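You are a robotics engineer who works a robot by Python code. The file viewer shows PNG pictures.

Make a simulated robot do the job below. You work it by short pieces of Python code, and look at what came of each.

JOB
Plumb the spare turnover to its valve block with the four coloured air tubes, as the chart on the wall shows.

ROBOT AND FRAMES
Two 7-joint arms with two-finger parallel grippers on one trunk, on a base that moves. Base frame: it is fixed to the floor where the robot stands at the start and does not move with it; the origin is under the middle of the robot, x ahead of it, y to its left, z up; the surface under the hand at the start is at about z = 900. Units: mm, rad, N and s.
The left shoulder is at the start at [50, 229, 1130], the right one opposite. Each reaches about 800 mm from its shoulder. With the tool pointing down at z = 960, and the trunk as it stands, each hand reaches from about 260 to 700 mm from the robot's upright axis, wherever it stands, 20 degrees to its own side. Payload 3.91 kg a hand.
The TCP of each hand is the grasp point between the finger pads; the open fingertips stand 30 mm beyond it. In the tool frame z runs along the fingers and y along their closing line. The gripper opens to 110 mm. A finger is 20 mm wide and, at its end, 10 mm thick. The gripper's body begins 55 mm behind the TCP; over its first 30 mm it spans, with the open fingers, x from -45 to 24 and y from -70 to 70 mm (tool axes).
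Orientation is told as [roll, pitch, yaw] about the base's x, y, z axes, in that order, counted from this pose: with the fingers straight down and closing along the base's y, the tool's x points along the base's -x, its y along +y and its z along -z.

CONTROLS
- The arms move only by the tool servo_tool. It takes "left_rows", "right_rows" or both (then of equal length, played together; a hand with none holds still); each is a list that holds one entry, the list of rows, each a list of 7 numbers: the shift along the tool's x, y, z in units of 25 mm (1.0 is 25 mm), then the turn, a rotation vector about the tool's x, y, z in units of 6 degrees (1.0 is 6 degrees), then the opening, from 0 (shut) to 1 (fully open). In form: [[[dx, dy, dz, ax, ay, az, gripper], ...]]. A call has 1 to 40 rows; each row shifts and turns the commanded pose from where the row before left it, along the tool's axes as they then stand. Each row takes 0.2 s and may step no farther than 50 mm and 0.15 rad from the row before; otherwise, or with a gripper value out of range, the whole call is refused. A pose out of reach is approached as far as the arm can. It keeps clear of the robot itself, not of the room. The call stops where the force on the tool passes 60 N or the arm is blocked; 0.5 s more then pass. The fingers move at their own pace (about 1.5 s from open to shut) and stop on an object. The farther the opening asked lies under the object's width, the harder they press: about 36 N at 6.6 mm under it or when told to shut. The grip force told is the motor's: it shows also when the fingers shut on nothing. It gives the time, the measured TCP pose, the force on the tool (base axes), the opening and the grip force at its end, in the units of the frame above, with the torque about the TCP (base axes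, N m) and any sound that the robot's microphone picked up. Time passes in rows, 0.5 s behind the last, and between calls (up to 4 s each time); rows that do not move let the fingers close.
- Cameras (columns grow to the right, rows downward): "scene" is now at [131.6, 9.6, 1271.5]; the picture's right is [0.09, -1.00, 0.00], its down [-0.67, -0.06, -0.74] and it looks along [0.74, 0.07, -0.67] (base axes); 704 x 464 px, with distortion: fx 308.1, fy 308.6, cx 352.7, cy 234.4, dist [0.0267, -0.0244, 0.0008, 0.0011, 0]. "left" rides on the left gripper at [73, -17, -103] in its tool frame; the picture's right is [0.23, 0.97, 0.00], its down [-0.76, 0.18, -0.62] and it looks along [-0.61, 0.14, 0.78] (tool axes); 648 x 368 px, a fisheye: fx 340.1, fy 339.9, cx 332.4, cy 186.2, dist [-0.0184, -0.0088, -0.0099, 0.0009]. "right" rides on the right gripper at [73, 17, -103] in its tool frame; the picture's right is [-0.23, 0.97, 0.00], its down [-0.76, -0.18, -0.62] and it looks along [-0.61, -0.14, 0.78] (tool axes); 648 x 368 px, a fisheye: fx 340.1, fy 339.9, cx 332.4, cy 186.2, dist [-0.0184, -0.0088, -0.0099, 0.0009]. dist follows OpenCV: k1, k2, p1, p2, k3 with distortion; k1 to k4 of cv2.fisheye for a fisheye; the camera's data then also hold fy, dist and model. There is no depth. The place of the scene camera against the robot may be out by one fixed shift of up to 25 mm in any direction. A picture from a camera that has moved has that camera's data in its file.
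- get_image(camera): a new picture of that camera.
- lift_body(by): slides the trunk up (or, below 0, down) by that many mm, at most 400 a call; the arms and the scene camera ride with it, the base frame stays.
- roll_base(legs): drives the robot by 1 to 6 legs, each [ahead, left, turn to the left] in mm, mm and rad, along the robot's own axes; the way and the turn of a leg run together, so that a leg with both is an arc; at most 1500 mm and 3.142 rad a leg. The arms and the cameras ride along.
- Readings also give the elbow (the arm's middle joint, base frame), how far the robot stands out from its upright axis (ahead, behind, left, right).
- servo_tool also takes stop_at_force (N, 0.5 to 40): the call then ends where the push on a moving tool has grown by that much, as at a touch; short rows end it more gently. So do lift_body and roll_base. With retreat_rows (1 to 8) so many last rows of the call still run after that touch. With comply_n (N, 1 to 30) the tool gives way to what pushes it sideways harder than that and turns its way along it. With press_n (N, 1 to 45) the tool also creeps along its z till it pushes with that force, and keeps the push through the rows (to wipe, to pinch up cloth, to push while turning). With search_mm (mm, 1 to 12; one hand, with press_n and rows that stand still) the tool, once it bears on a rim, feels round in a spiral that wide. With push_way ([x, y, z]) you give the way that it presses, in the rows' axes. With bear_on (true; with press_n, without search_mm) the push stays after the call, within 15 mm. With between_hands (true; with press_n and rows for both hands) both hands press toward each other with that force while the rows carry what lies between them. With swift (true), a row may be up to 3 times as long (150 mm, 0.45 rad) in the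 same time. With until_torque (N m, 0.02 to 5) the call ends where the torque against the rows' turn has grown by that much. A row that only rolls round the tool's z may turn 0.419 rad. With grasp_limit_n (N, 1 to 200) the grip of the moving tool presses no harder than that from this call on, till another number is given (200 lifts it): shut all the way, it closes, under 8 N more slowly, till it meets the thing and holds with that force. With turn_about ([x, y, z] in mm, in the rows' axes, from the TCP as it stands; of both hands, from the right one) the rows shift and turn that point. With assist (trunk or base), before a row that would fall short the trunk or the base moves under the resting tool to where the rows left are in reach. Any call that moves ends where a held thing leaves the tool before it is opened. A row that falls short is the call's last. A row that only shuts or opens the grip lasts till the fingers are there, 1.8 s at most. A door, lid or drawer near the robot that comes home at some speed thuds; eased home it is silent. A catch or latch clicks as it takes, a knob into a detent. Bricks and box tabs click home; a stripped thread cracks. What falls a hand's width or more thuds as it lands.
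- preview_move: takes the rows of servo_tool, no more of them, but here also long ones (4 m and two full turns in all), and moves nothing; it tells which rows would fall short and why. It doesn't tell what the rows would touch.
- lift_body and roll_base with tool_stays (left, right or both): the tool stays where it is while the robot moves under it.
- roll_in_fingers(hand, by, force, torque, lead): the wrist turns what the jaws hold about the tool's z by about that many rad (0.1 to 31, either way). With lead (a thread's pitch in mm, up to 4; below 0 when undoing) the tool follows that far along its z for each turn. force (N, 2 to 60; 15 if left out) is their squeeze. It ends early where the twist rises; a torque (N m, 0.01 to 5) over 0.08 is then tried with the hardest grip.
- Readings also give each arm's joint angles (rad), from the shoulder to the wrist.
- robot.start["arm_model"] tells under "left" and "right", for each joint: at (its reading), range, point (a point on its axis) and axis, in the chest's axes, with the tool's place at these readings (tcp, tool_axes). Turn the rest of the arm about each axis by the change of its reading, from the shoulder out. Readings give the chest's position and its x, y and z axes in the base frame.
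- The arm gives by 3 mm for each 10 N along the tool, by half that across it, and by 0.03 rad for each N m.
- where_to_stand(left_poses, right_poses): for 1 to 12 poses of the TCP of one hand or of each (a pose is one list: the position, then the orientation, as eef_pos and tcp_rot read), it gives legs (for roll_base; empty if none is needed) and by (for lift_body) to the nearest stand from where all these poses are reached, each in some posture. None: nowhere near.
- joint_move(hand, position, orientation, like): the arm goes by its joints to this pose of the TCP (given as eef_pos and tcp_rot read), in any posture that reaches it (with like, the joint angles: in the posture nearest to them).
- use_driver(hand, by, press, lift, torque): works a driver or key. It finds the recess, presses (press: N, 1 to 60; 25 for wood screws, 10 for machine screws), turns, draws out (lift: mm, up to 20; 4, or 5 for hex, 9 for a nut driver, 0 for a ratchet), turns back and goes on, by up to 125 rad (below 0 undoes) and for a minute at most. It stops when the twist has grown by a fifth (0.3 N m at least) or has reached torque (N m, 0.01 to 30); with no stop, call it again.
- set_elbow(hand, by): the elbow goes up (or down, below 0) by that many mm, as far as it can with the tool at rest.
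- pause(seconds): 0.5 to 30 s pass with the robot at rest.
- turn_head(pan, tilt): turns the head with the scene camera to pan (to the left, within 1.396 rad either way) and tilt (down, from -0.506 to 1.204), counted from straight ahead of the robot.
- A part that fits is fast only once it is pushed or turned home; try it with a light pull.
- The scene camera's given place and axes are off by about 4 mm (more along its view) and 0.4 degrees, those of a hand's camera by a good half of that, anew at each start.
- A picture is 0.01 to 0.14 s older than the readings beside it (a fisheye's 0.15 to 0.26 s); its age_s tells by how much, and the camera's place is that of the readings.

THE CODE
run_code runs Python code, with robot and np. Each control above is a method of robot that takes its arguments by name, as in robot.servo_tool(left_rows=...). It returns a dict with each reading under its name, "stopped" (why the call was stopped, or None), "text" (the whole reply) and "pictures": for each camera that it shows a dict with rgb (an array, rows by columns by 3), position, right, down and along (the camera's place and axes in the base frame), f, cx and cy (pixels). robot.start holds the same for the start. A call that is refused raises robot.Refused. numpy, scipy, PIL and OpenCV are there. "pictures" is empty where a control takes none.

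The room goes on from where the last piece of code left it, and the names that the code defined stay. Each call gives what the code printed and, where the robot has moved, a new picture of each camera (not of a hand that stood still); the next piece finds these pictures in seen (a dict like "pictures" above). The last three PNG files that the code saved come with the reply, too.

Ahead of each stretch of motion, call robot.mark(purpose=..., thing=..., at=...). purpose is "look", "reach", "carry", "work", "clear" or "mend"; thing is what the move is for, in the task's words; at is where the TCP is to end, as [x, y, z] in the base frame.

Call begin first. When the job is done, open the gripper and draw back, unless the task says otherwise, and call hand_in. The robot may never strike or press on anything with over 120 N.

Request:
begin()

```text
The code runs in /workdir/runs/start0.
clock: 0.0
left_eef_pos: [396.7, 283.1, 1278.7]
left_tcp_rot: [0.0, 0.0, 0.001]
left_wrist_force: [0.1, 0.5, -0.2]
left_torque: [0.02, -0.03, -0.01]
left_grip_width: 109.8
left_finger_force: 0.0
left_joint angles: [-0.284, 2.512, 0.714, 1.426, 2.454, -1.841, 0.473]
left_elbow: [141.2, 400.2, 1374.2]
right_eef_pos: [350.7, -35.8, 1281.2]
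right_tcp_rot: [0.002, -0.002, -0.003]
right_wrist_force: [1.0, -0.3, -0.2]
right_torque: [0.02, -0.02, 0.0]
right_grip_width: 109.8
right_finger_force: 0.0
right_joint angles: [2.285, 0.267, -1.372, 1.389, -0.897, 2.011, -1.789]
right_elbow: [275.8, -295.0, 1334.7]
trunk travel left (down, up): [-350.0, 153.0]
robot x, y, heading: [-0.1, 4.1, -0.007]
stands out: [442.0, 295.0, 475.0, 358.0]
chest position: [-0.9, -0.9, 1129.8]
chest axes: [[1.0, 0.0, 0.0], [0.0, 1.0, 0.0], [0.0, 0.0, 1.0]]
head pan, tilt: [0.093, 0.74]
at 0 s; pictures: scene, right, left
```

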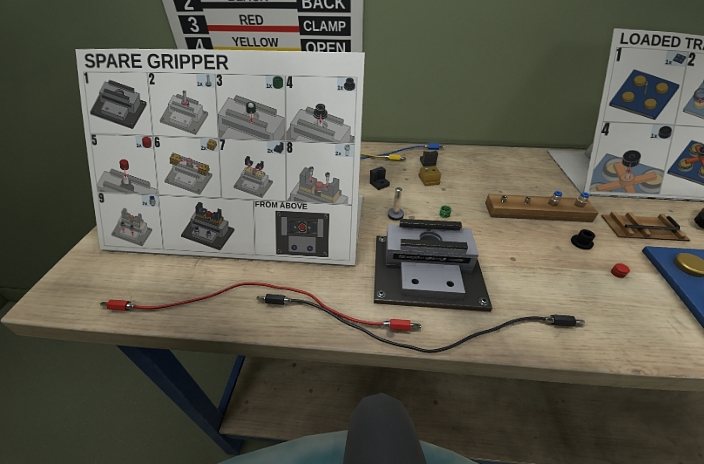

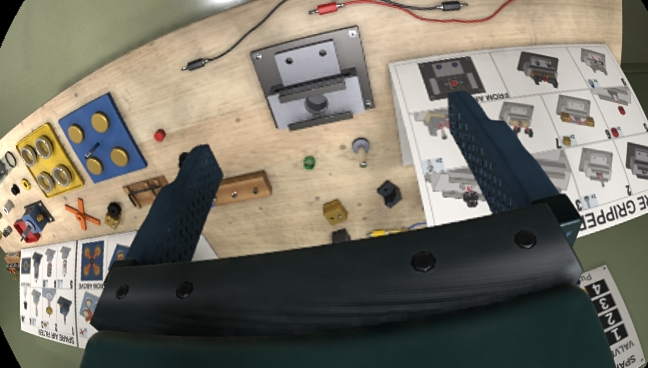

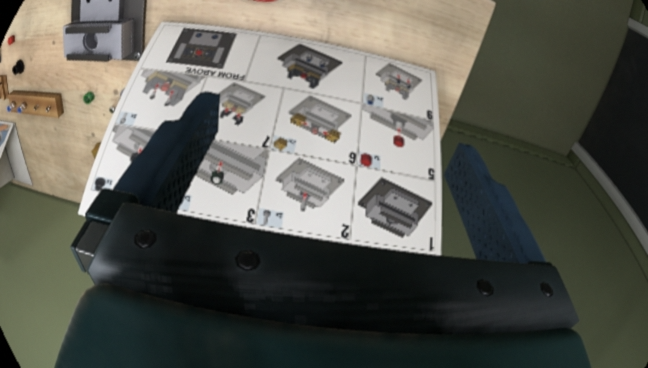

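```python
import numpy as np, cv2, os
from PIL import Image
print(os.getcwd())
print(robot.start.keys())
print(robot.start['arm_model'])
def save(p,name,scale=2):
    im=Image.fromarray(p['rgb'])
    im=im.resize((int(im.width*scale),int(im.height*scale)),Image.LANCZOS)
    im.save(name)
P0=robot.start['pictures']
for k,v in P0.items():
    print(k,{a:b for a,b in v.items() if a!='rgb'})
save(P0['scene'],'s0.png')
robot.mark(purpose='look',thing='chart on the wall',at=[396.7,283.1,1278.7])
r=robot.turn_head(pan=0.2,tilt=0.15)
print(r['text'])
p=robot.get_image(camera='scene')
print(p.keys())
```

```text
/workdir/runs/start0
dict_keys(['stopped', 'text', 'clock', 'left_eef_pos', 'left_tcp_rot', 'left_wrist_force', 'left_torque', 'left_grip_width', 'left_finger_force', 'left_joint angles', 'left_elbow', 'right_eef_pos', 'right_tcp_rot', 'right_wrist_force', 'right_torque', 'right_grip_width', 'right_finger_force', 'right_joint angles', 'right_elbow', 'trunk travel left (down, up)', 'robot x, y, heading', 'stands out', 'chest position', 'chest axes', 'head pan, tilt', 'pictures', 'arm_model'])
{'left': {'at': [-0.28379, 2.51135, 0.71332, 1.42663, 2.45411, -1.8415, 0.47368], 'range': [[-1.15192, 2.96706], [-0.40143, 2.56563], [-2.56563, 2.56563], [0.03491, 2.51327], [-2.86234, 2.86234], [-2.00713, 2.00713], [-3.00197, 3.00197]], 'point': [[50.0, 164.6, 0.0], [50.0, 229.0, 0.0], [71.0, 283.8, 72.1], [136.8, 401.1, 243.6], [221.2, 372.2, 284.2], [396.2, 282.8, 339.0], [396.3, 282.7, 284.0]], 'axis': [[0.0, -1.0, 0.0], [0.96, 0.0, -0.28], [-0.2262, -0.5893, -0.7756], [0.5034, 0.6109, -0.611], [-0.8578, 0.4385, -0.2682], [-0.4551, -0.8905, -0.0004], [-0.0009, 0.0001, 1.0]], 'slides': [False, False, False, False, False, False, False], 'tcp': [396.4, 282.7, 149.0], 'tool_axes': [[-1.0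, -0.0012, -0.0009], [-0.0012, 1.0, -0.0001], [0.0009, -0.0001, -1.0]]}, 'right': {'at': [2.28533, 0.26651, -1.37253, 1.38876, -0.8971, 2.00992, -1.78896], 'range': [[-1.15192, 2.96706], [-0.40143, 2.56563], [-2.56563, 2.56563], [0.03491, 2.51327], [-2.86234, 2.86234], [-2.00713, 2.00713], [-3.00197, 3.00197]], 'point': [[50.0, -164.6, 0.0], [50.0, -229.0, 0.0], [117.8, -253.5, 58.8], [277.2, -291.7, 202.3], [310.2, -215.6, 254.6], [350.4, -35.6, 341.7], [350.4, -35.5, 286.7]], 'axis': [[0.0, -1.0, 0.0], [0.6553, 0.0, -0.7554], [0.7287, -0.2634, 0.6321], [-0.6816, -0.1899, 0.7066], [0.1969, 0.8825, 0.4272], [-0.976, 0.2178, 0.0001], [0.0004, 0.0021, -1.0]], 'slides': [False, False, False, False, False, False, False], 'tcp': [350.5, -35.2, 151.7], 'tool_axes': [[-1.0, 0.0013, -0.0004], [0.0013, 1.0, 0.0021], [0.0004, 0.0021, -1.0]]}}
scene {'position': array([ 131.6,    9.6, 1271.5]), 'right': array([ 0.0929, -0.9957,  0.    ]), 'down': array([-0.6711, -0.0626, -0.7387]), 'along': array([ 0.7356,  0.0686, -0.674 ]), 'f': 308.1, 'cx': 352.7, 'cy': 234.4, 'fy': 308.6, 'dist': array([ 0.0267, -0.0244,  0.0008,  0.0011,  0.    ]), 'model': 'radial', 'age_s': 0.045}
right {'position': array([ 278.4,  -19.6, 1385.7]), 'right': array([0.2286, 0.9735, 0.0018]), 'down': array([ 0.7608, -0.1798,  0.6235]), 'along': array([ 0.6073, -0.1412, -0.7818]), 'f': 340.1, 'cx': 332.4, 'cy': 186.2, 'fy': 339.9, 'dist': array([-0.0184, -0.0088, -0.0099,  0.0009]), 'model': 'fisheye', 'age_s': 0.214}
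left {'position': array([ 323.1,  265.9, 1382.2]), 'right': array([-2.303e-01,  9.731e-01, -9.000e-04]), 'down': array([0.7602, 0.1805, 0.6242]), 'along': array([ 0.6076,  0.1431, -0.7813]), 'f': 340.1, 'cx': 332.4, 'cy': 186.2, 'fy': 339.9, 'dist': array([-0.0184, -0.0088, -0.0099,  0.0009]), 'model': 'fisheye', 'age_s': 0.161}
clock: 1.4
left_eef_pos: [396.7, 283.1, 1278.7]
left_tcp_rot: [0.0, 0.0, 0.001]
left_wrist_force: [-0.3, 0.5, 0.1]
left_torque: [0.03, -0.03, 0.01]
left_grip_width: 109.8
left_finger_force: 0.0
left_joint angles: [-0.284, 2.512, 0.714, 1.426, 2.454, -1.841, 0.473]
left_elbow: [141.2, 400.2, 1374.2]
right_eef_pos: [350.7, -35.8, 1281.2]
right_tcp_rot: [0.002, -0.002, -0.003]
right_wrist_force: [0.2, -1.0, 0.8]
right_torque: [0.02, 0.0, -0.01]
right_grip_width: 109.8
right_finger_force: 0.0
right_joint angles: [2.285, 0.267, -1.372, 1.389, -0.897, 2.011, -1.789]
right_elbow: [275.8, -295.0, 1334.7]
trunk travel left (down, up): [-350.0, 153.0]
robot x, y, heading: [-0.1, 4.1, -0.007]
stands out: [442.0, 295.0, 475.0, 358.0]
chest position: [-0.9, -0.9, 1129.8]
chest axes: [[1.0, 0.0, 0.0], [0.0, 1.0, 0.0], [0.0, 0.0, 1.0]]
head pan, tilt: [0.202, 0.152]
dict_keys(['stopped', 'text', 'taken', 'pictures'])
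at 1 s; pictures: scene, s0.png
```

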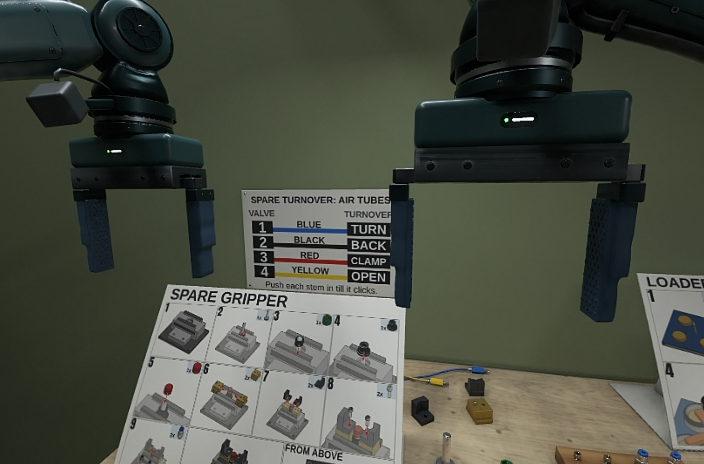

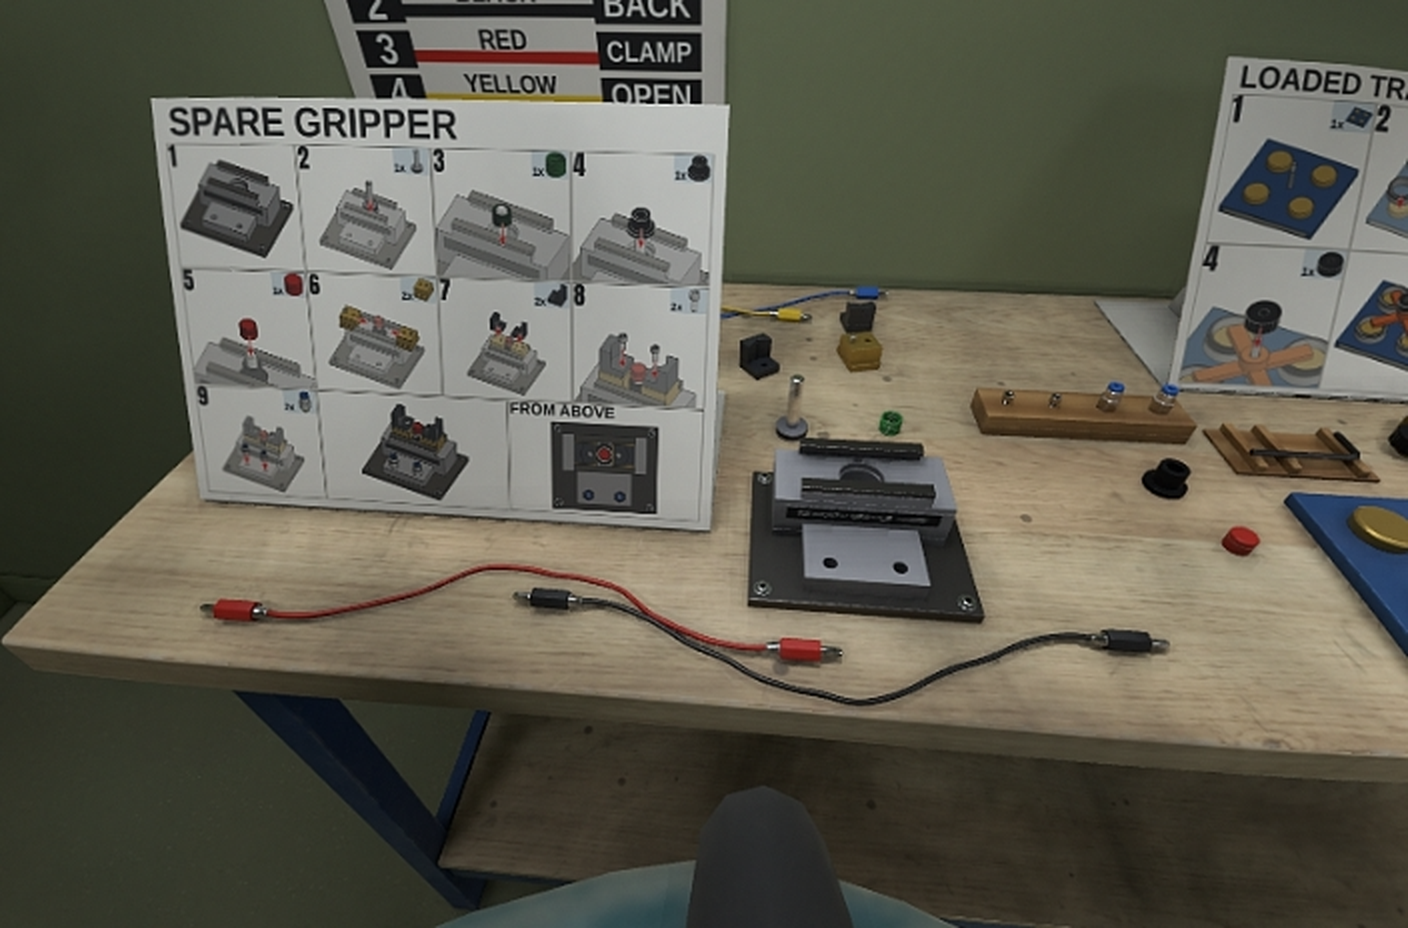

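```python
def snap(cam):
    return robot.get_image(camera=cam)['pictures'][cam]
S_chart=snap('scene')
im=Image.fromarray(S_chart['rgb']).crop((230,175,420,310)).resize((1140,810),Image.LANCZOS); im.save('chart.png')
robot.mark(purpose='look',thing='spare turnover and valve block',at=[396.7,283.1,1278.7])
r=robot.turn_head(pan=-0.85,tilt=0.55)
S_r=snap('scene'); save(S_r,'sr.png')
```

```text
at 3 s; pictures: scene, chart.png, sr.png
```

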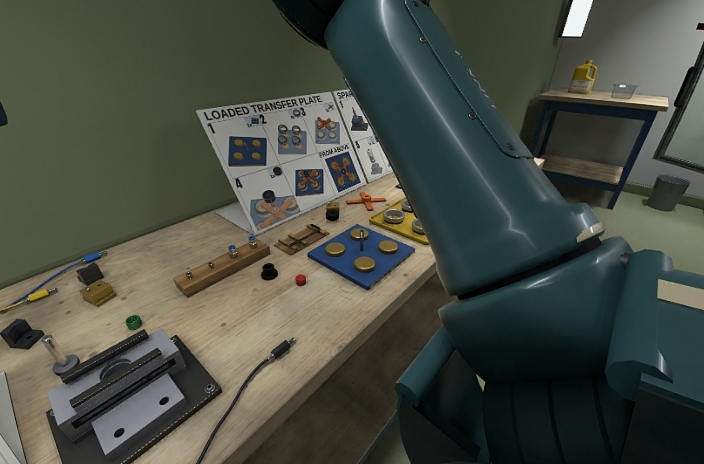

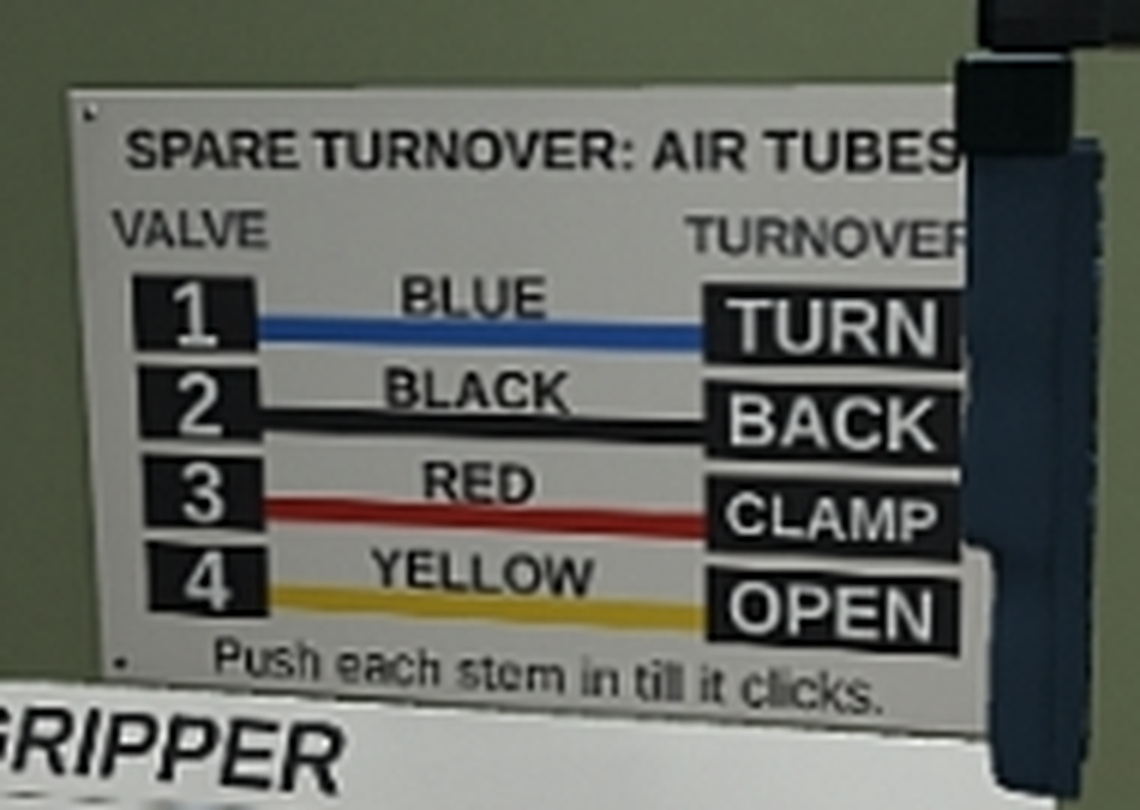

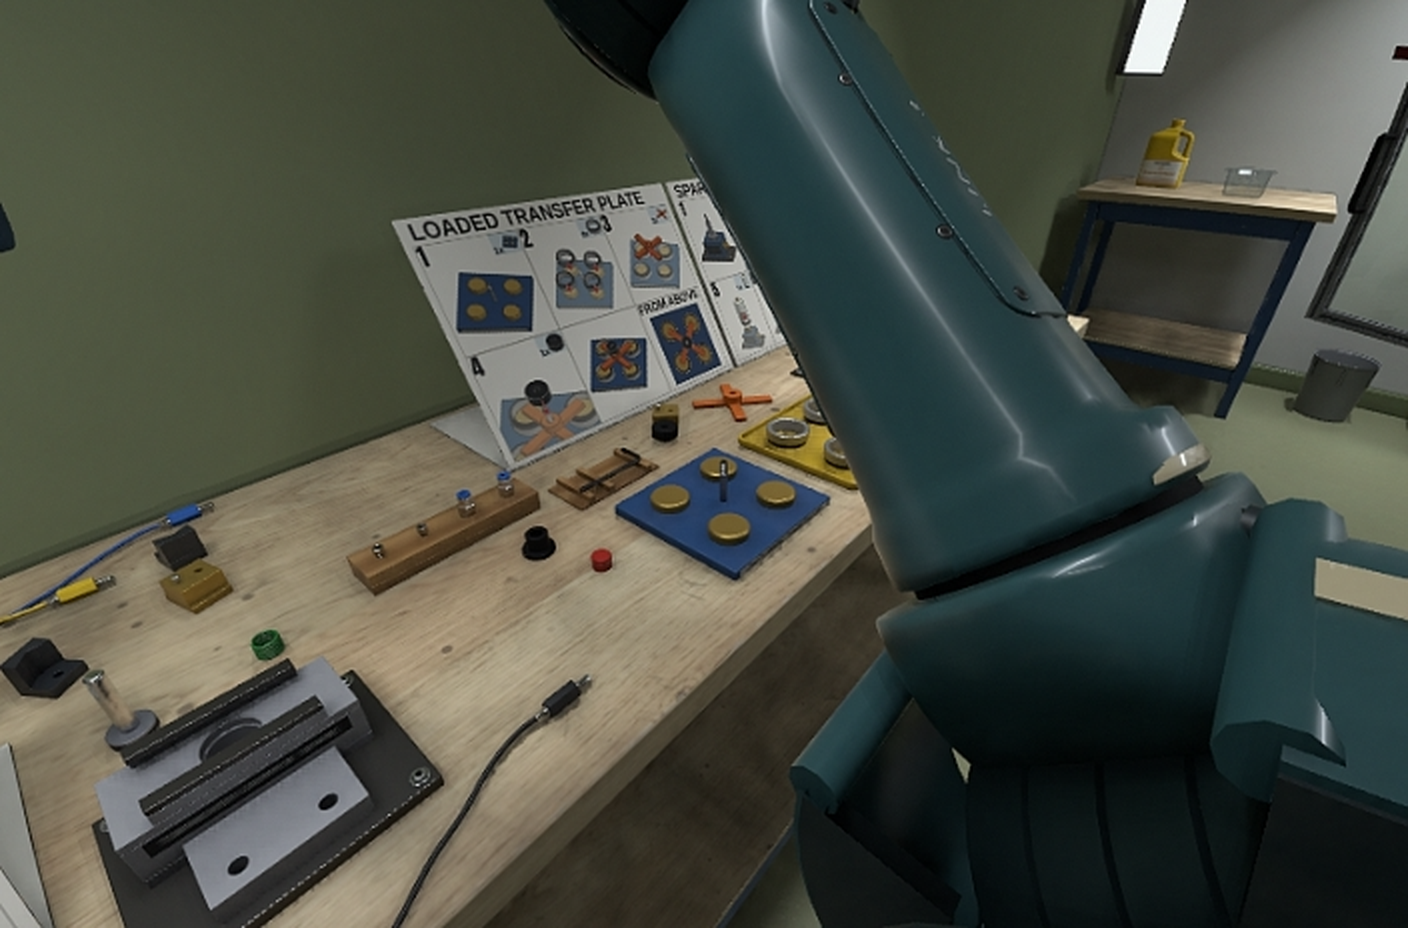

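```python
save(P0['right'],'r0.png',2.4)
save(P0['left'],'l0.png',2.4)
r=robot.turn_head(pan=1.1,tilt=0.45)
S_l=snap('scene'); save(S_l,'sl.png')
```

```text
at 5 s; pictures: scene, r0.png, l0.png, sl.png
```

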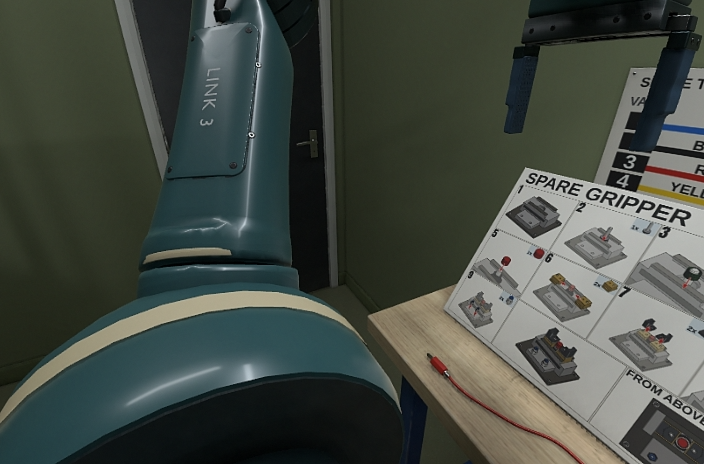

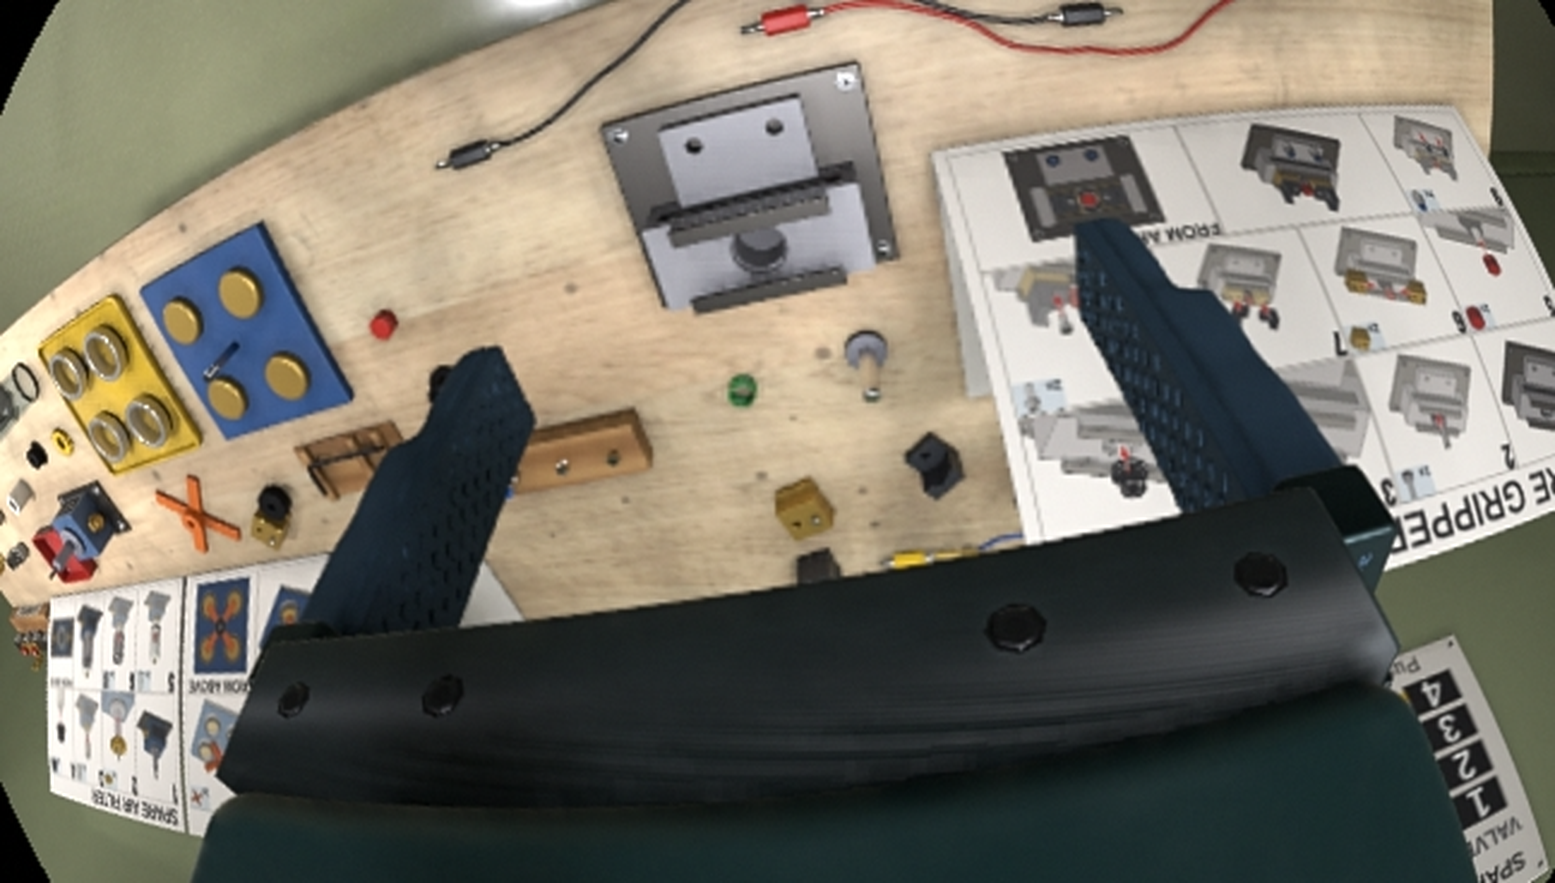

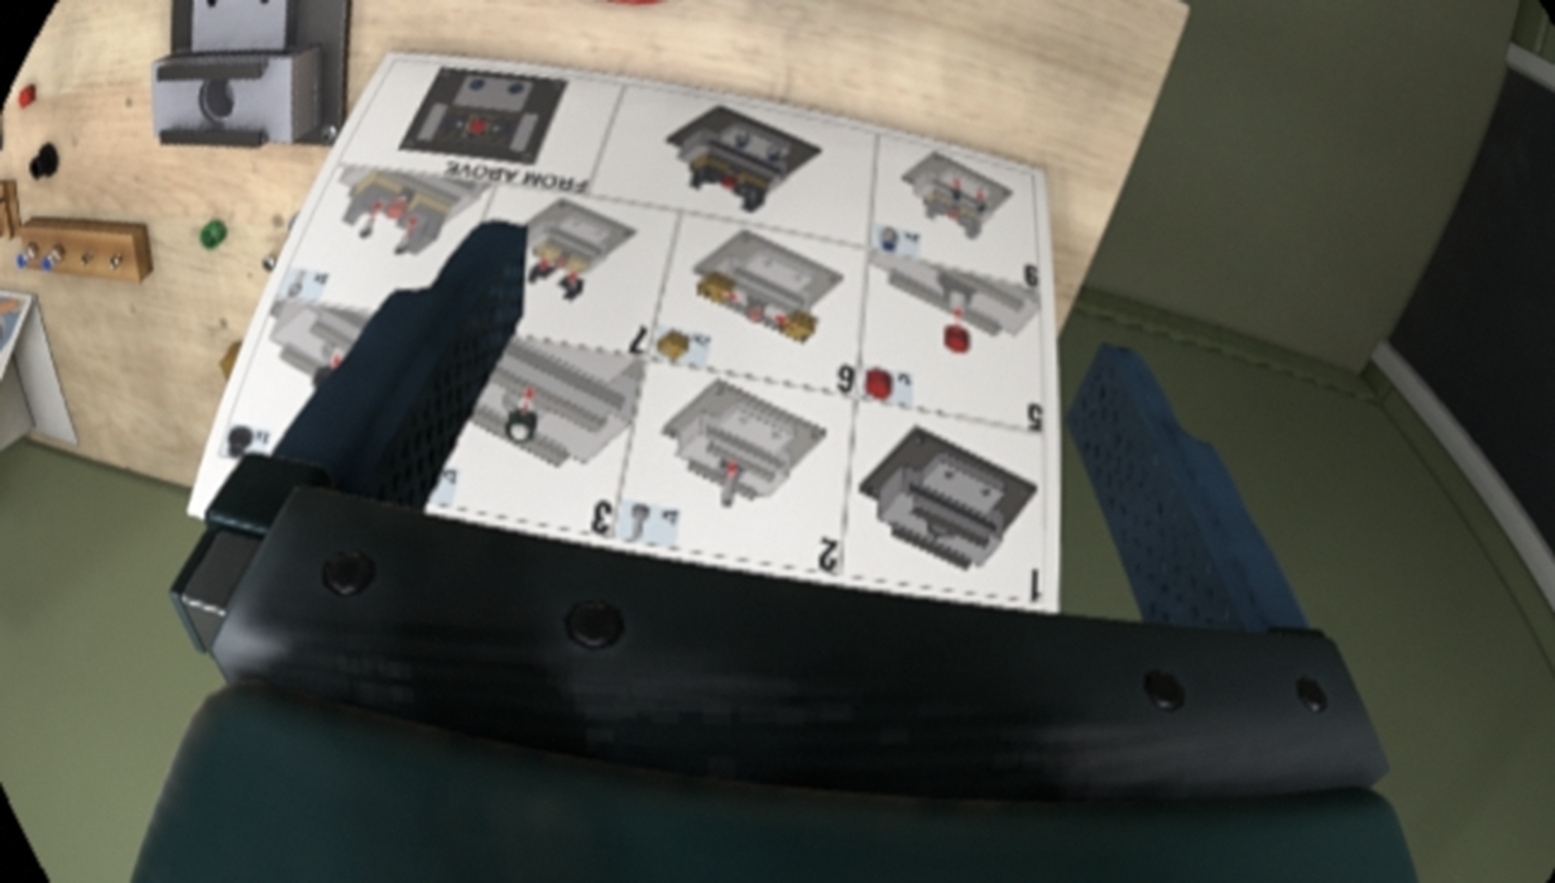

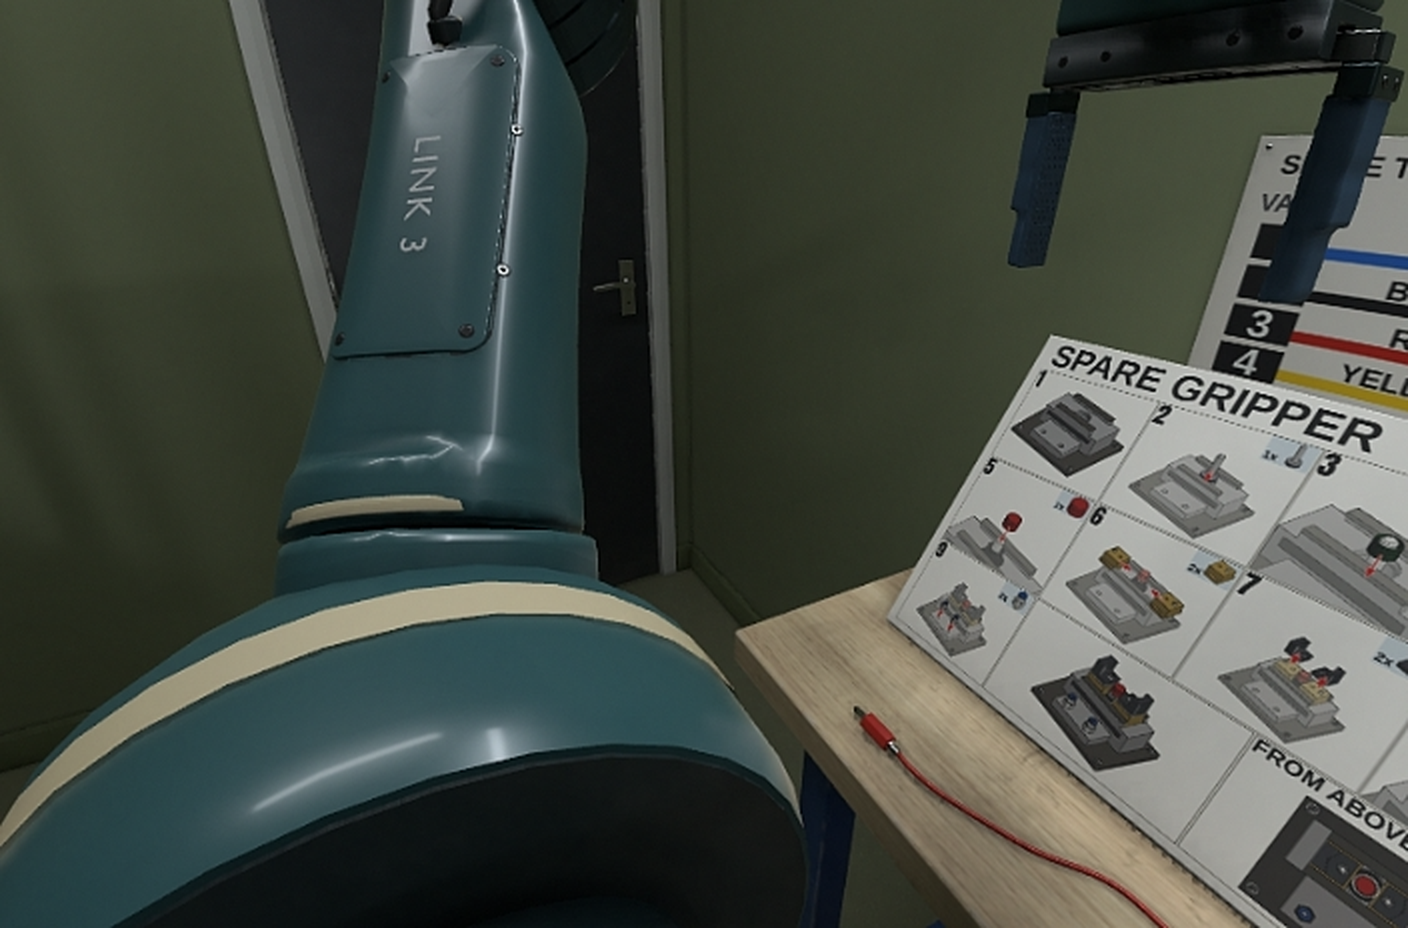

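```python
from scipy.spatial.transform import Rotation as Rot
def K_of(p): return np.array([[p['f'],0,p['cx']],[0,p['fy'],p['cy']],[0,0,1.]])
def Rc(p):
    M=np.array([p['right'],p['down'],p['along']],float).T
    u,s,vt=np.linalg.svd(M); return u@vt
def rays(p,uv):
    uv=np.array(uv,float).reshape(-1,1,2)
    if p['model']=='fisheye':
        n=cv2.fisheye.undistortPoints(uv,K_of(p),np.array(p['dist'],float).reshape(4,1))
    else:
        n=cv2.undistortPoints(uv,K_of(p),np.array(p['dist'],float))
    n=n.reshape(-1,2); d=np.c_[n,np.ones(len(n))]@Rc(p).T
    return d/np.linalg.norm(d,axis=1)[:,None]
def onz(p,uv,z):
    d=rays(p,uv); o=np.array(p['position'],float)
    return o+d*((z-o[2])/d[:,2])[:,None]
def proj(p,X):
    X=np.array(X,float).reshape(-1,3); c=(X-p['position'])@Rc(p)
    if p['model']=='fisheye':
        r=np.hypot(c[:,0],c[:,1]); th=np.arctan2(r,c[:,2]); k=p['dist']
        td=th*(1+k[0]*th**2+k[1]*th**4+k[2]*th**6+k[3]*th**8)
        s=td/np.maximum(r,1e-9)
        return np.c_[p['f']*c[:,0]*s+p['cx'],p['fy']*c[:,1]*s+p['cy']]
    u,_=cv2.projectPoints(c.reshape(-1,1,3),np.zeros(3),np.zeros(3),K_of(p),np.array(p['dist'],float))
    return u.reshape(-1,2)
def tri(obs):
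    A=np.zeros((3,3));b=np.zeros(3);L=[]
    for p,uv in obs:
        d=rays(p,[uv])[0];o=np.array(p['position'],float)
        M=np.eye(3)-np.outer(d,d);A+=M;b+=M@o;L.append((M,o))
    X=np.linalg.solve(A,b)
    return X,[round(float(np.linalg.norm(M@(X-o))),1) for M,o in L]
np.set_printoptions(precision=1,suppress=True,linewidth=150)
s0=P0['scene'];r0=P0['right'];l0=P0['left']
print('sheet bottom',onz(s0,[(100,250),(355,264)],900))
print('bench front',onz(s0,[(2,321),(352,356),(703,379)],900))
print('bench back',onz(s0,[(365,141),(545,149)],900))
print('sheet top L',tri([(s0,(76,49)),(l0,(1058/2.4,640/2.4))]))
print('sheet top R',tri([(s0,(364,52)),(l0,(189/2.4,514/2.4))]))
print('red cap',tri([(s0,(620,270)),(r0,(384/2.4,325/2.4)),(l0,(27/2.4,96/2.4))]))
print('green',tri([(s0,(445.5,211)),(r0,(742/2.4,390/2.4)),(l0,(214/2.4,234/2.4))]))
print('plugs',onz(s0,[(117,305),(275,299.5),(400,325),(563,320.5),(395,157.5),(433,146.5)],906))
print('far',onz(r0,[(30/2.4,625/2.4),(52/2.4,597/2.4),(95/2.4,510/2.4)],900))
Image.fromarray(r0['rgb']).crop((0,190,90,330)).resize((720,1120),Image.LANCZOS).rotate(180).save('a.png')
```

```text
sheet bottom [[459.  468.8 900. ]
 [466.7  37.1 900. ]]
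bench front [[ 315.9  514.7  900. ]
 [ 313.6   27.5  900. ]
 [ 321.8 -392.1  900. ]]
bench back [[ 907.9   49.1  900. ]
 [ 902.7 -408.6  900. ]]
sheet top L (array([ 568.1,  434.1, 1175.2]), [6.6, 6.6])
sheet top R (array([ 591.9,   39.1, 1172.2]), [2.3, 2.3])
red cap (array([ 469.6, -361.2,  918.1]), [5.6, 8.6, 5.0])
green (array([ 590.6, -123. ,  915.5]), [7.4, 9.6, 5.1])
plugs [[ 354.2  362.4  906. ]
 [ 383.2  144.5  906. ]
 [ 358.9  -32.3  906. ]
 [ 386.8 -249.1  906. ]
 [ 814.   -29.3  906. ]
 [ 879.7 -125.9  906. ]]
far [[  733.2 -1474.2   900. ]
 [  679.1 -1269.3   900. ]
 [  558.   -934.6   900. ]]
at 5 s; pictures: a.png
```

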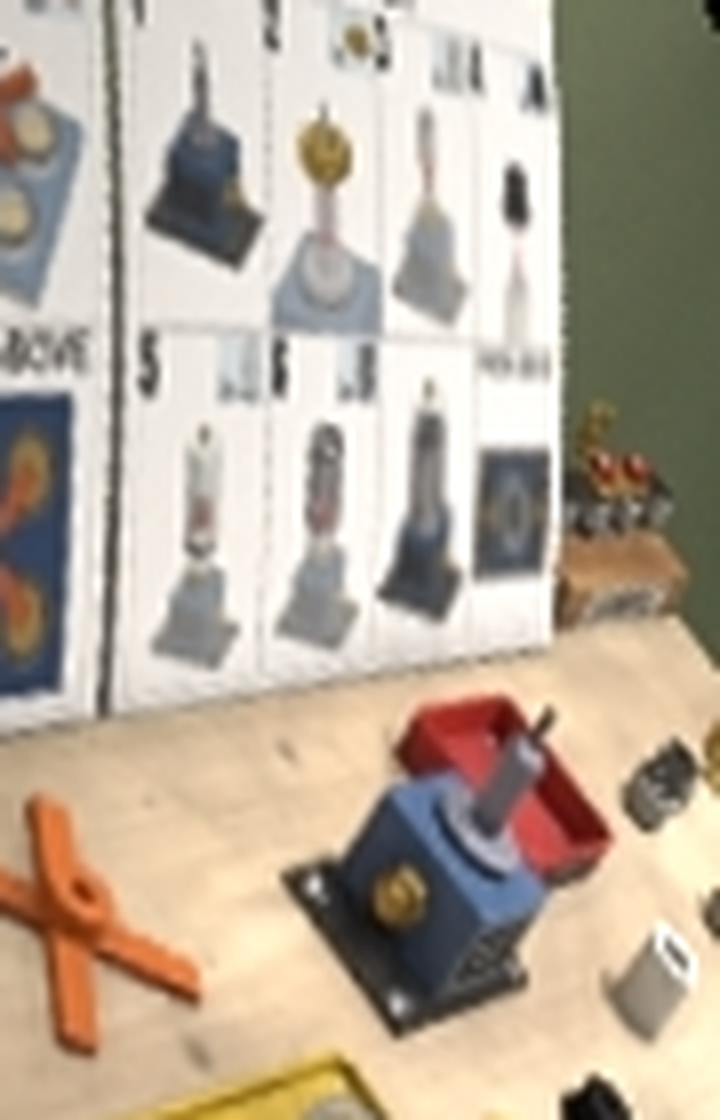

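```python
print('corner',onz(S_l,[(346,285),(300,296),(380,311),(0,385)],0))
print('bench corner',onz(S_l,[(368,316),(455,285)],900))
print('leg',onz(s0,[(235,453)],0))
def onx(p,uv,x):
    d=rays(p,uv); o=np.array(p['position'],float)
    return o+d*((x-o[0])/d[:,0])[:,None]
print('chart',onx(S_chart,[(242,190),(247,287),(390,189)],912))
print('right bench',onz(S_r,[(1222/2,415/2),(1340/2,420/2)],0), onz(S_r,[(1088/2,322/2)],900))
R0=np.diag([-1.,1,-1])
def Rrpy(rpy): return Rot.from_euler('xyz',rpy).as_matrix()@R0
def rpyR(R): return Rot.from_matrix(R@R0.T).as_euler('xyz')
ST={'r':robot.start}
def upd(r):
    ST['r']=r; return r
def pose(h,r=None):
    r=r or ST['r']; return np.array(r[h+'_eef_pos'],float),Rrpy(r[h+'_tcp_rot'])
def rows_to(p,R,p1,R1,g0,g1=None,step=40,astep=0.13,n=None):
    g1=g0 if g1 is None else g1
    rv=Rot.from_matrix(R.T@R1).as_rotvec()
    if n is None: n=int(max(1,np.ceil(np.linalg.norm(p1-p)/step),np.ceil(np.linalg.norm(rv)/astep)))
    rows=[];Rk=R.copy()
    for k in range(n):
        d=Rk.T@((p1-p)/n)
        rows.append(list(d/25)+list(rv/n/np.radians(6))+[g0+(g1-g0)*(k+1)/n])
        Rk=Rk@Rot.from_rotvec(rv/n).as_matrix()
    return [[float(x) for x in r] for r in rows]
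p,R=pose('left')
rows=rows_to(p,R,np.array([600,260,1270.]),Rrpy([0,-0.15,-1.2]),1)
print(robot.preview_move(left_rows=[rows])['text'])
rows=rows_to(p,R,np.array([600,260,1270.]),Rrpy([0,-0.15,0]),1)
print(robot.preview_move(left_rows=[rows])['text'])
```

```text
corner [[  880.9  1784.      0. ]
 [  542.   1810.9    -0. ]
 [  951.1  1427.6     0. ]
 [-1005.   1789.7     0. ]]
bench corner [[322.2 511.  900. ]
 [547.5 513.2 900. ]]
leg [[375.3 439.    0. ]]
chart [[ 912.   486.9 1330.7]
 [ 912.   487.3 1058.7]
 [ 912.    87.9 1334. ]]
right bench [[   14.9 -3603.1     0. ]
 [ -406.6 -3912.2     0. ]] [[  325.5 -1472.3   900. ]]
left hand would fall short: row 6, 7, 8, 9, 10 (row 6: joint 2, 6 at its end (1 is at the shoulder); short by 15.0 mm and 0.087 rad; the last pose is in reach with the trunk moved by 50.0 mm; with assist the robot looks for a place from which the rows are in reach)
left hand would fall short: row 4, 5, 6 (row 4: joint 2, 6 at its end (1 is at the shoulder); short by 32.0 mm and 0.017 rad; the last pose is in reach with the trunk moved by 150.0 mm; with assist the robot looks for a place from which the rows are in reach)
at 5 s; pictures: scene
```

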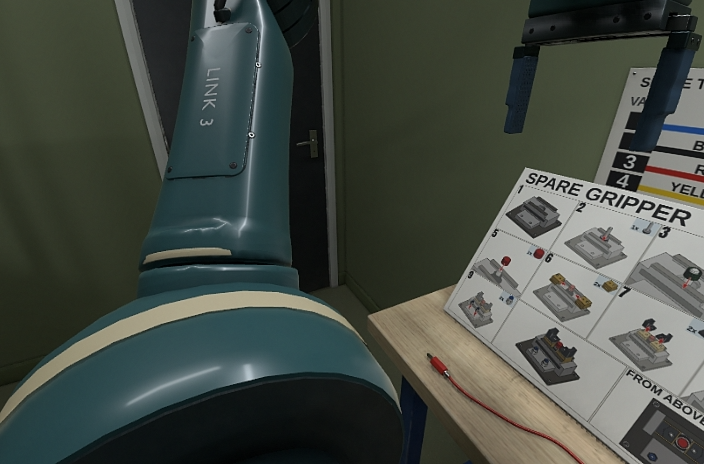

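```python
robot.mark(purpose='look',thing='spare turnover and valve block behind the sheet',at=[570,260,1330])
upd(robot.turn_head(pan=0.15,tilt=0.74))
r=upd(robot.lift_body(by=150))
print(r['text'])
p,R=pose('left')
rows=rows_to(p,R,np.array([580,260,1320.]),Rrpy([0,0,0]),1)
print(robot.preview_move(left_rows=[rows])['text'])
```

```text
clock: 9.4
left_eef_pos: [395.8, 283.2, 1428.0]
left_tcp_rot: [0.0, 0.001, 0.001]
left_wrist_force: [0.3, -0.4, -0.8]
left_torque: [0.04, 0.0, -0.02]
left_grip_width: 109.8
left_finger_force: 0.1
left_joint angles: [-0.283, 2.512, 0.71, 1.428, 2.456, -1.84, 0.473]
left_elbow: [137.2, 400.6, 1523.3]
right_eef_pos: [350.7, -36.1, 1431.4]
right_tcp_rot: [0.002, -0.002, -0.003]
right_wrist_force: [0.4, 1.3, -0.5]
right_torque: [-0.04, -0.02, -0.03]
right_grip_width: 109.8
right_finger_force: 0.0
right_joint angles: [2.285, 0.267, -1.372, 1.388, -0.897, 2.011, -1.789]
right_elbow: [277.0, -293.0, 1482.6]
trunk travel left (down, up): [-500.0, 3.0]
robot x, y, heading: [-0.1, 4.1, -0.007]
stands out: [442.0, 295.0, 475.0, 358.0]
chest position: [-0.1, -0.2, 1279.7]
chest axes: [[1.0, 0.0, -0.0002], [0.0, 1.0, -0.0001], [0.0002, 0.0001, 1.0]]
head pan, tilt: [0.148, 0.74]
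left hand would fall short: row 5, 6 (row 5: joint 2, 6 at its end (1 is at the shoulder); short by 13.0 mm and 0.0 rad; another posture of the arm reaches the last pose; with assist the robot looks for a place from which the rows are in reach)
at 9 s; pictures: scene, right, left
```

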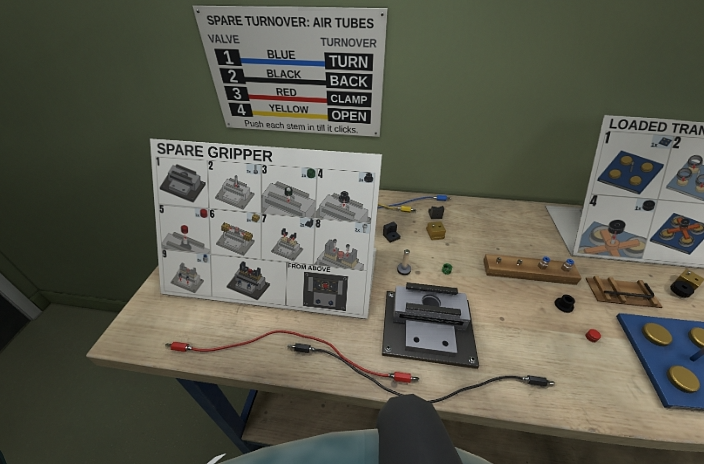

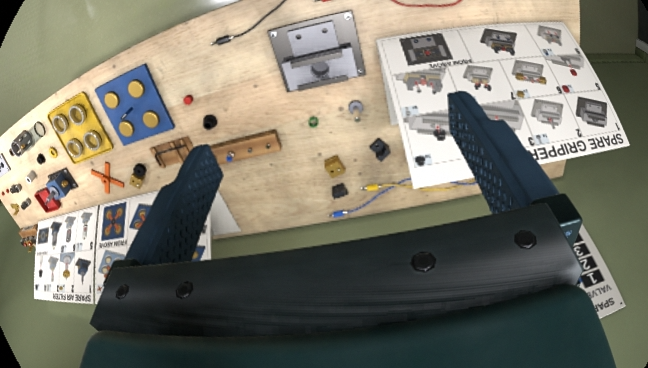

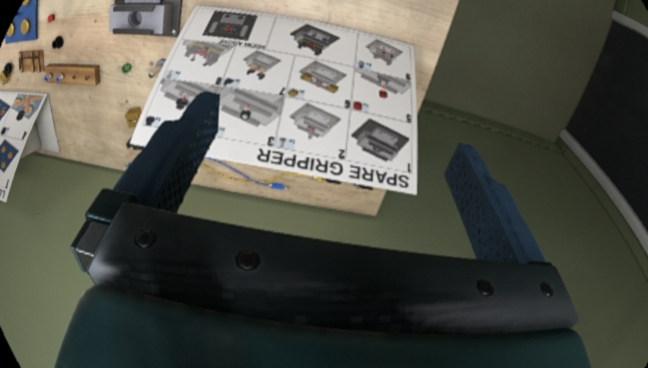

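```python
P1={k:v for k,v in seen.items()}
p,R=pose('left')
for tgt,rp in [([560,270,1330.],[0,0,0]),([570,270,1340.],[0,-0.1,0]),([560,280,1370.],[0,-0.1,0])]:
    rows=rows_to(p,R,np.array(tgt),Rrpy(rp),1)
    print(robot.preview_move(left_rows=[rows])['text'])
rows=rows_to(p,R,np.array([555,270,1330.]),Rrpy([0,0,0]),1)
robot.mark(purpose='look',thing='spare turnover and valve block behind the sheet',at=[555,270,1330])
r=upd(robot.servo_tool(left_rows=[rows]))
print(r['text'])
L2=snap('left'); 
Image.fromarray(L2['rgb']).rotate(180).resize((1620,920),Image.LANCZOS).save('a.png')
```

```text
left hand would fall short: row 5 (row 5: joint 2, 6 at its end (1 is at the shoulder); short by 23.0 mm and 0.0 rad; another posture of the arm reaches the last pose; with assist the robot looks for a place from which the rows are in reach)
left hand would fall short: row 5 (row 5: joint 2 at its end (1 is at the shoulder); short by 17.0 mm and 0.017 rad; another posture of the arm reaches the last pose; with assist the robot looks for a place from which the rows are in reach)
left hand would fall short: row 5 (row 5: joint 2, 6 at its end (1 is at the shoulder); short by 19.0 mm and 0.017 rad; another posture of the arm reaches the last pose; with assist the robot looks for a place from which the rows are in reach)
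clock: 11.1
left_eef_pos: [539.9, 272.7, 1339.4]
left_tcp_rot: [0.001, -0.002, 0.001]
left_wrist_force: [0.3, 0.5, -0.4]
left_torque: [-0.01, -0.04, -0.01]
left_grip_width: 109.8
left_finger_force: 0.1
left_joint angles: [-1.112, 2.56, 1.592, 1.025, 1.768, -1.998, 0.49]
left_elbow: [292.6, 385.3, 1400.9]
left hand out of reach, approached as far as the arm can: row 5 (row 5: joint 1, 2, 6 at its end (1 is at the shoulder); short by 18.0 mm and 0.0 rad)
right_eef_pos: [350.1, -35.6, 1430.9]
right_tcp_rot: [0.002, -0.002, -0.003]
right_wrist_force: [0.4, -0.2, 0.1]
right_torque: [0.02, -0.01, -0.02]
right_grip_width: 109.8
right_finger_force: 0.0
right_joint angles: [2.283, 0.267, -1.374, 1.393, -0.897, 2.007, -1.787]
right_elbow: [275.3, -290.4, 1480.9]
left joints allow a turn about the tool's z of: [3.491, -2.443]
trunk travel left (down, up): [-500.0, 3.0]
robot x, y, heading: [-0.1, 4.1, -0.007]
stands out: [586.0, 295.0, 442.0, 358.0]
chest position: [-0.7, -0.3, 1280.7]
chest axes: [[1.0, 0.0, 0.0003], [0.0, 1.0, 0.0001], [-0.0003, -0.0001, 1.0]]
head pan, tilt: [0.148, 0.74]
at 11 s; pictures: scene, left, a.png
```

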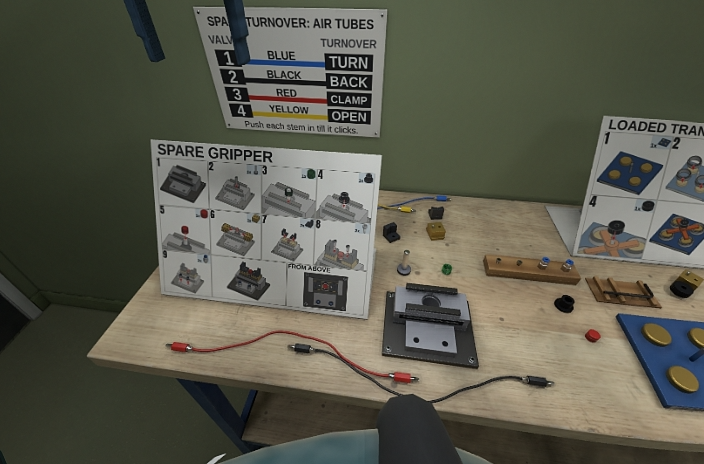

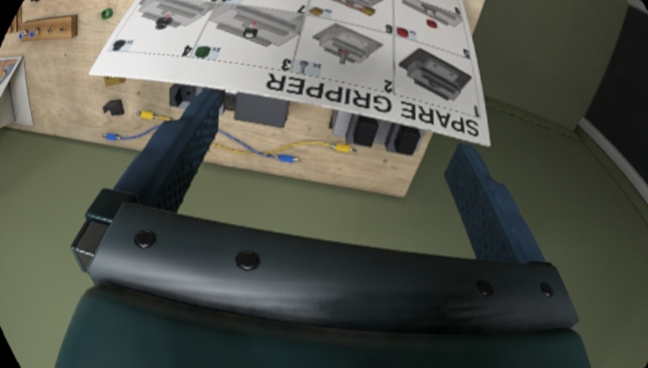

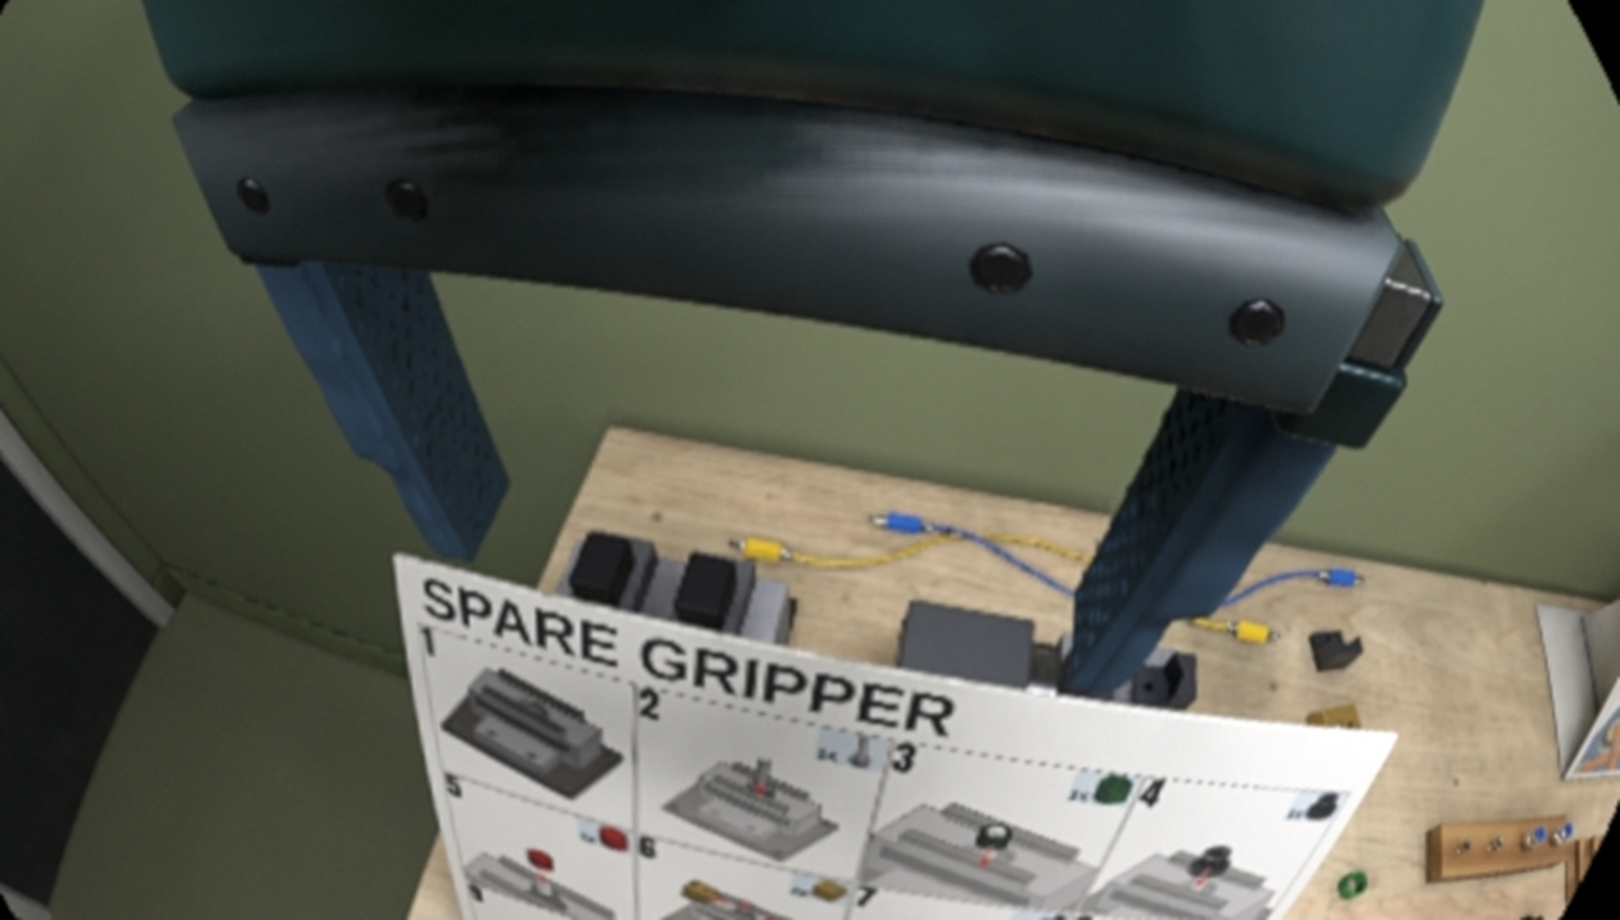

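```python
robot.mark(purpose='reach',thing='valve block and turnover, from the left end of the bench',at=[672,360,1339])
r=upd(robot.roll_base(legs=[[0,500,0],[0,628,-1.564]]))
print(r['text'])
r=upd(robot.turn_head(pan=0.45,tilt=0.85))
S3=snap('scene');L3=snap('left');R3=snap('right')
save(S3,'a.png',2.2)
Image.fromarray(L3['rgb']).rotate(180).resize((1620,920),Image.LANCZOS).save('b.png')
```

```text
clock: 21.6
left_eef_pos: [684.5, 369.3, 1340.4]
left_tcp_rot: [0.001, -0.005, -1.541]
left_wrist_force: [0.2, 0.1, -0.4]
left_torque: [-0.04, 0.02, 0.01]
left_grip_width: 109.8
left_finger_force: 0.2
left_joint angles: [-1.11, 2.559, 1.59, 1.026, 1.77, -1.998, 0.49]
left_elbow: [787.1, 620.1, 1401.9]
right_eef_pos: [370.4, 549.7, 1431.7]
right_tcp_rot: [0.001, 0.001, -1.54]
right_wrist_force: [0.1, -0.3, 0.4]
right_torque: [0.01, -0.01, 0.01]
right_grip_width: 109.8
right_finger_force: 0.1
right_joint angles: [2.285, 0.267, -1.372, 1.391, -0.897, 2.009, -1.787]
right_elbow: [112.5, 616.6, 1484.1]
trunk travel left (down, up): [-501.0, 2.0]
robot x, y, heading: [397.7, 900.6, -1.542]
stands out: [586.0, 295.0, 442.0, 358.0]
chest position: [395.0, 900.6, 1280.5]
chest axes: [[0.0305, -0.9995, 0.0], [0.9995, 0.0305, 0.0002], [-0.0002, 0.0, 1.0]]
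head pan, tilt: [0.148, 0.74]
cut short: leg 2
at 23 s; pictures: scene, right, left, a.png, b.png
```

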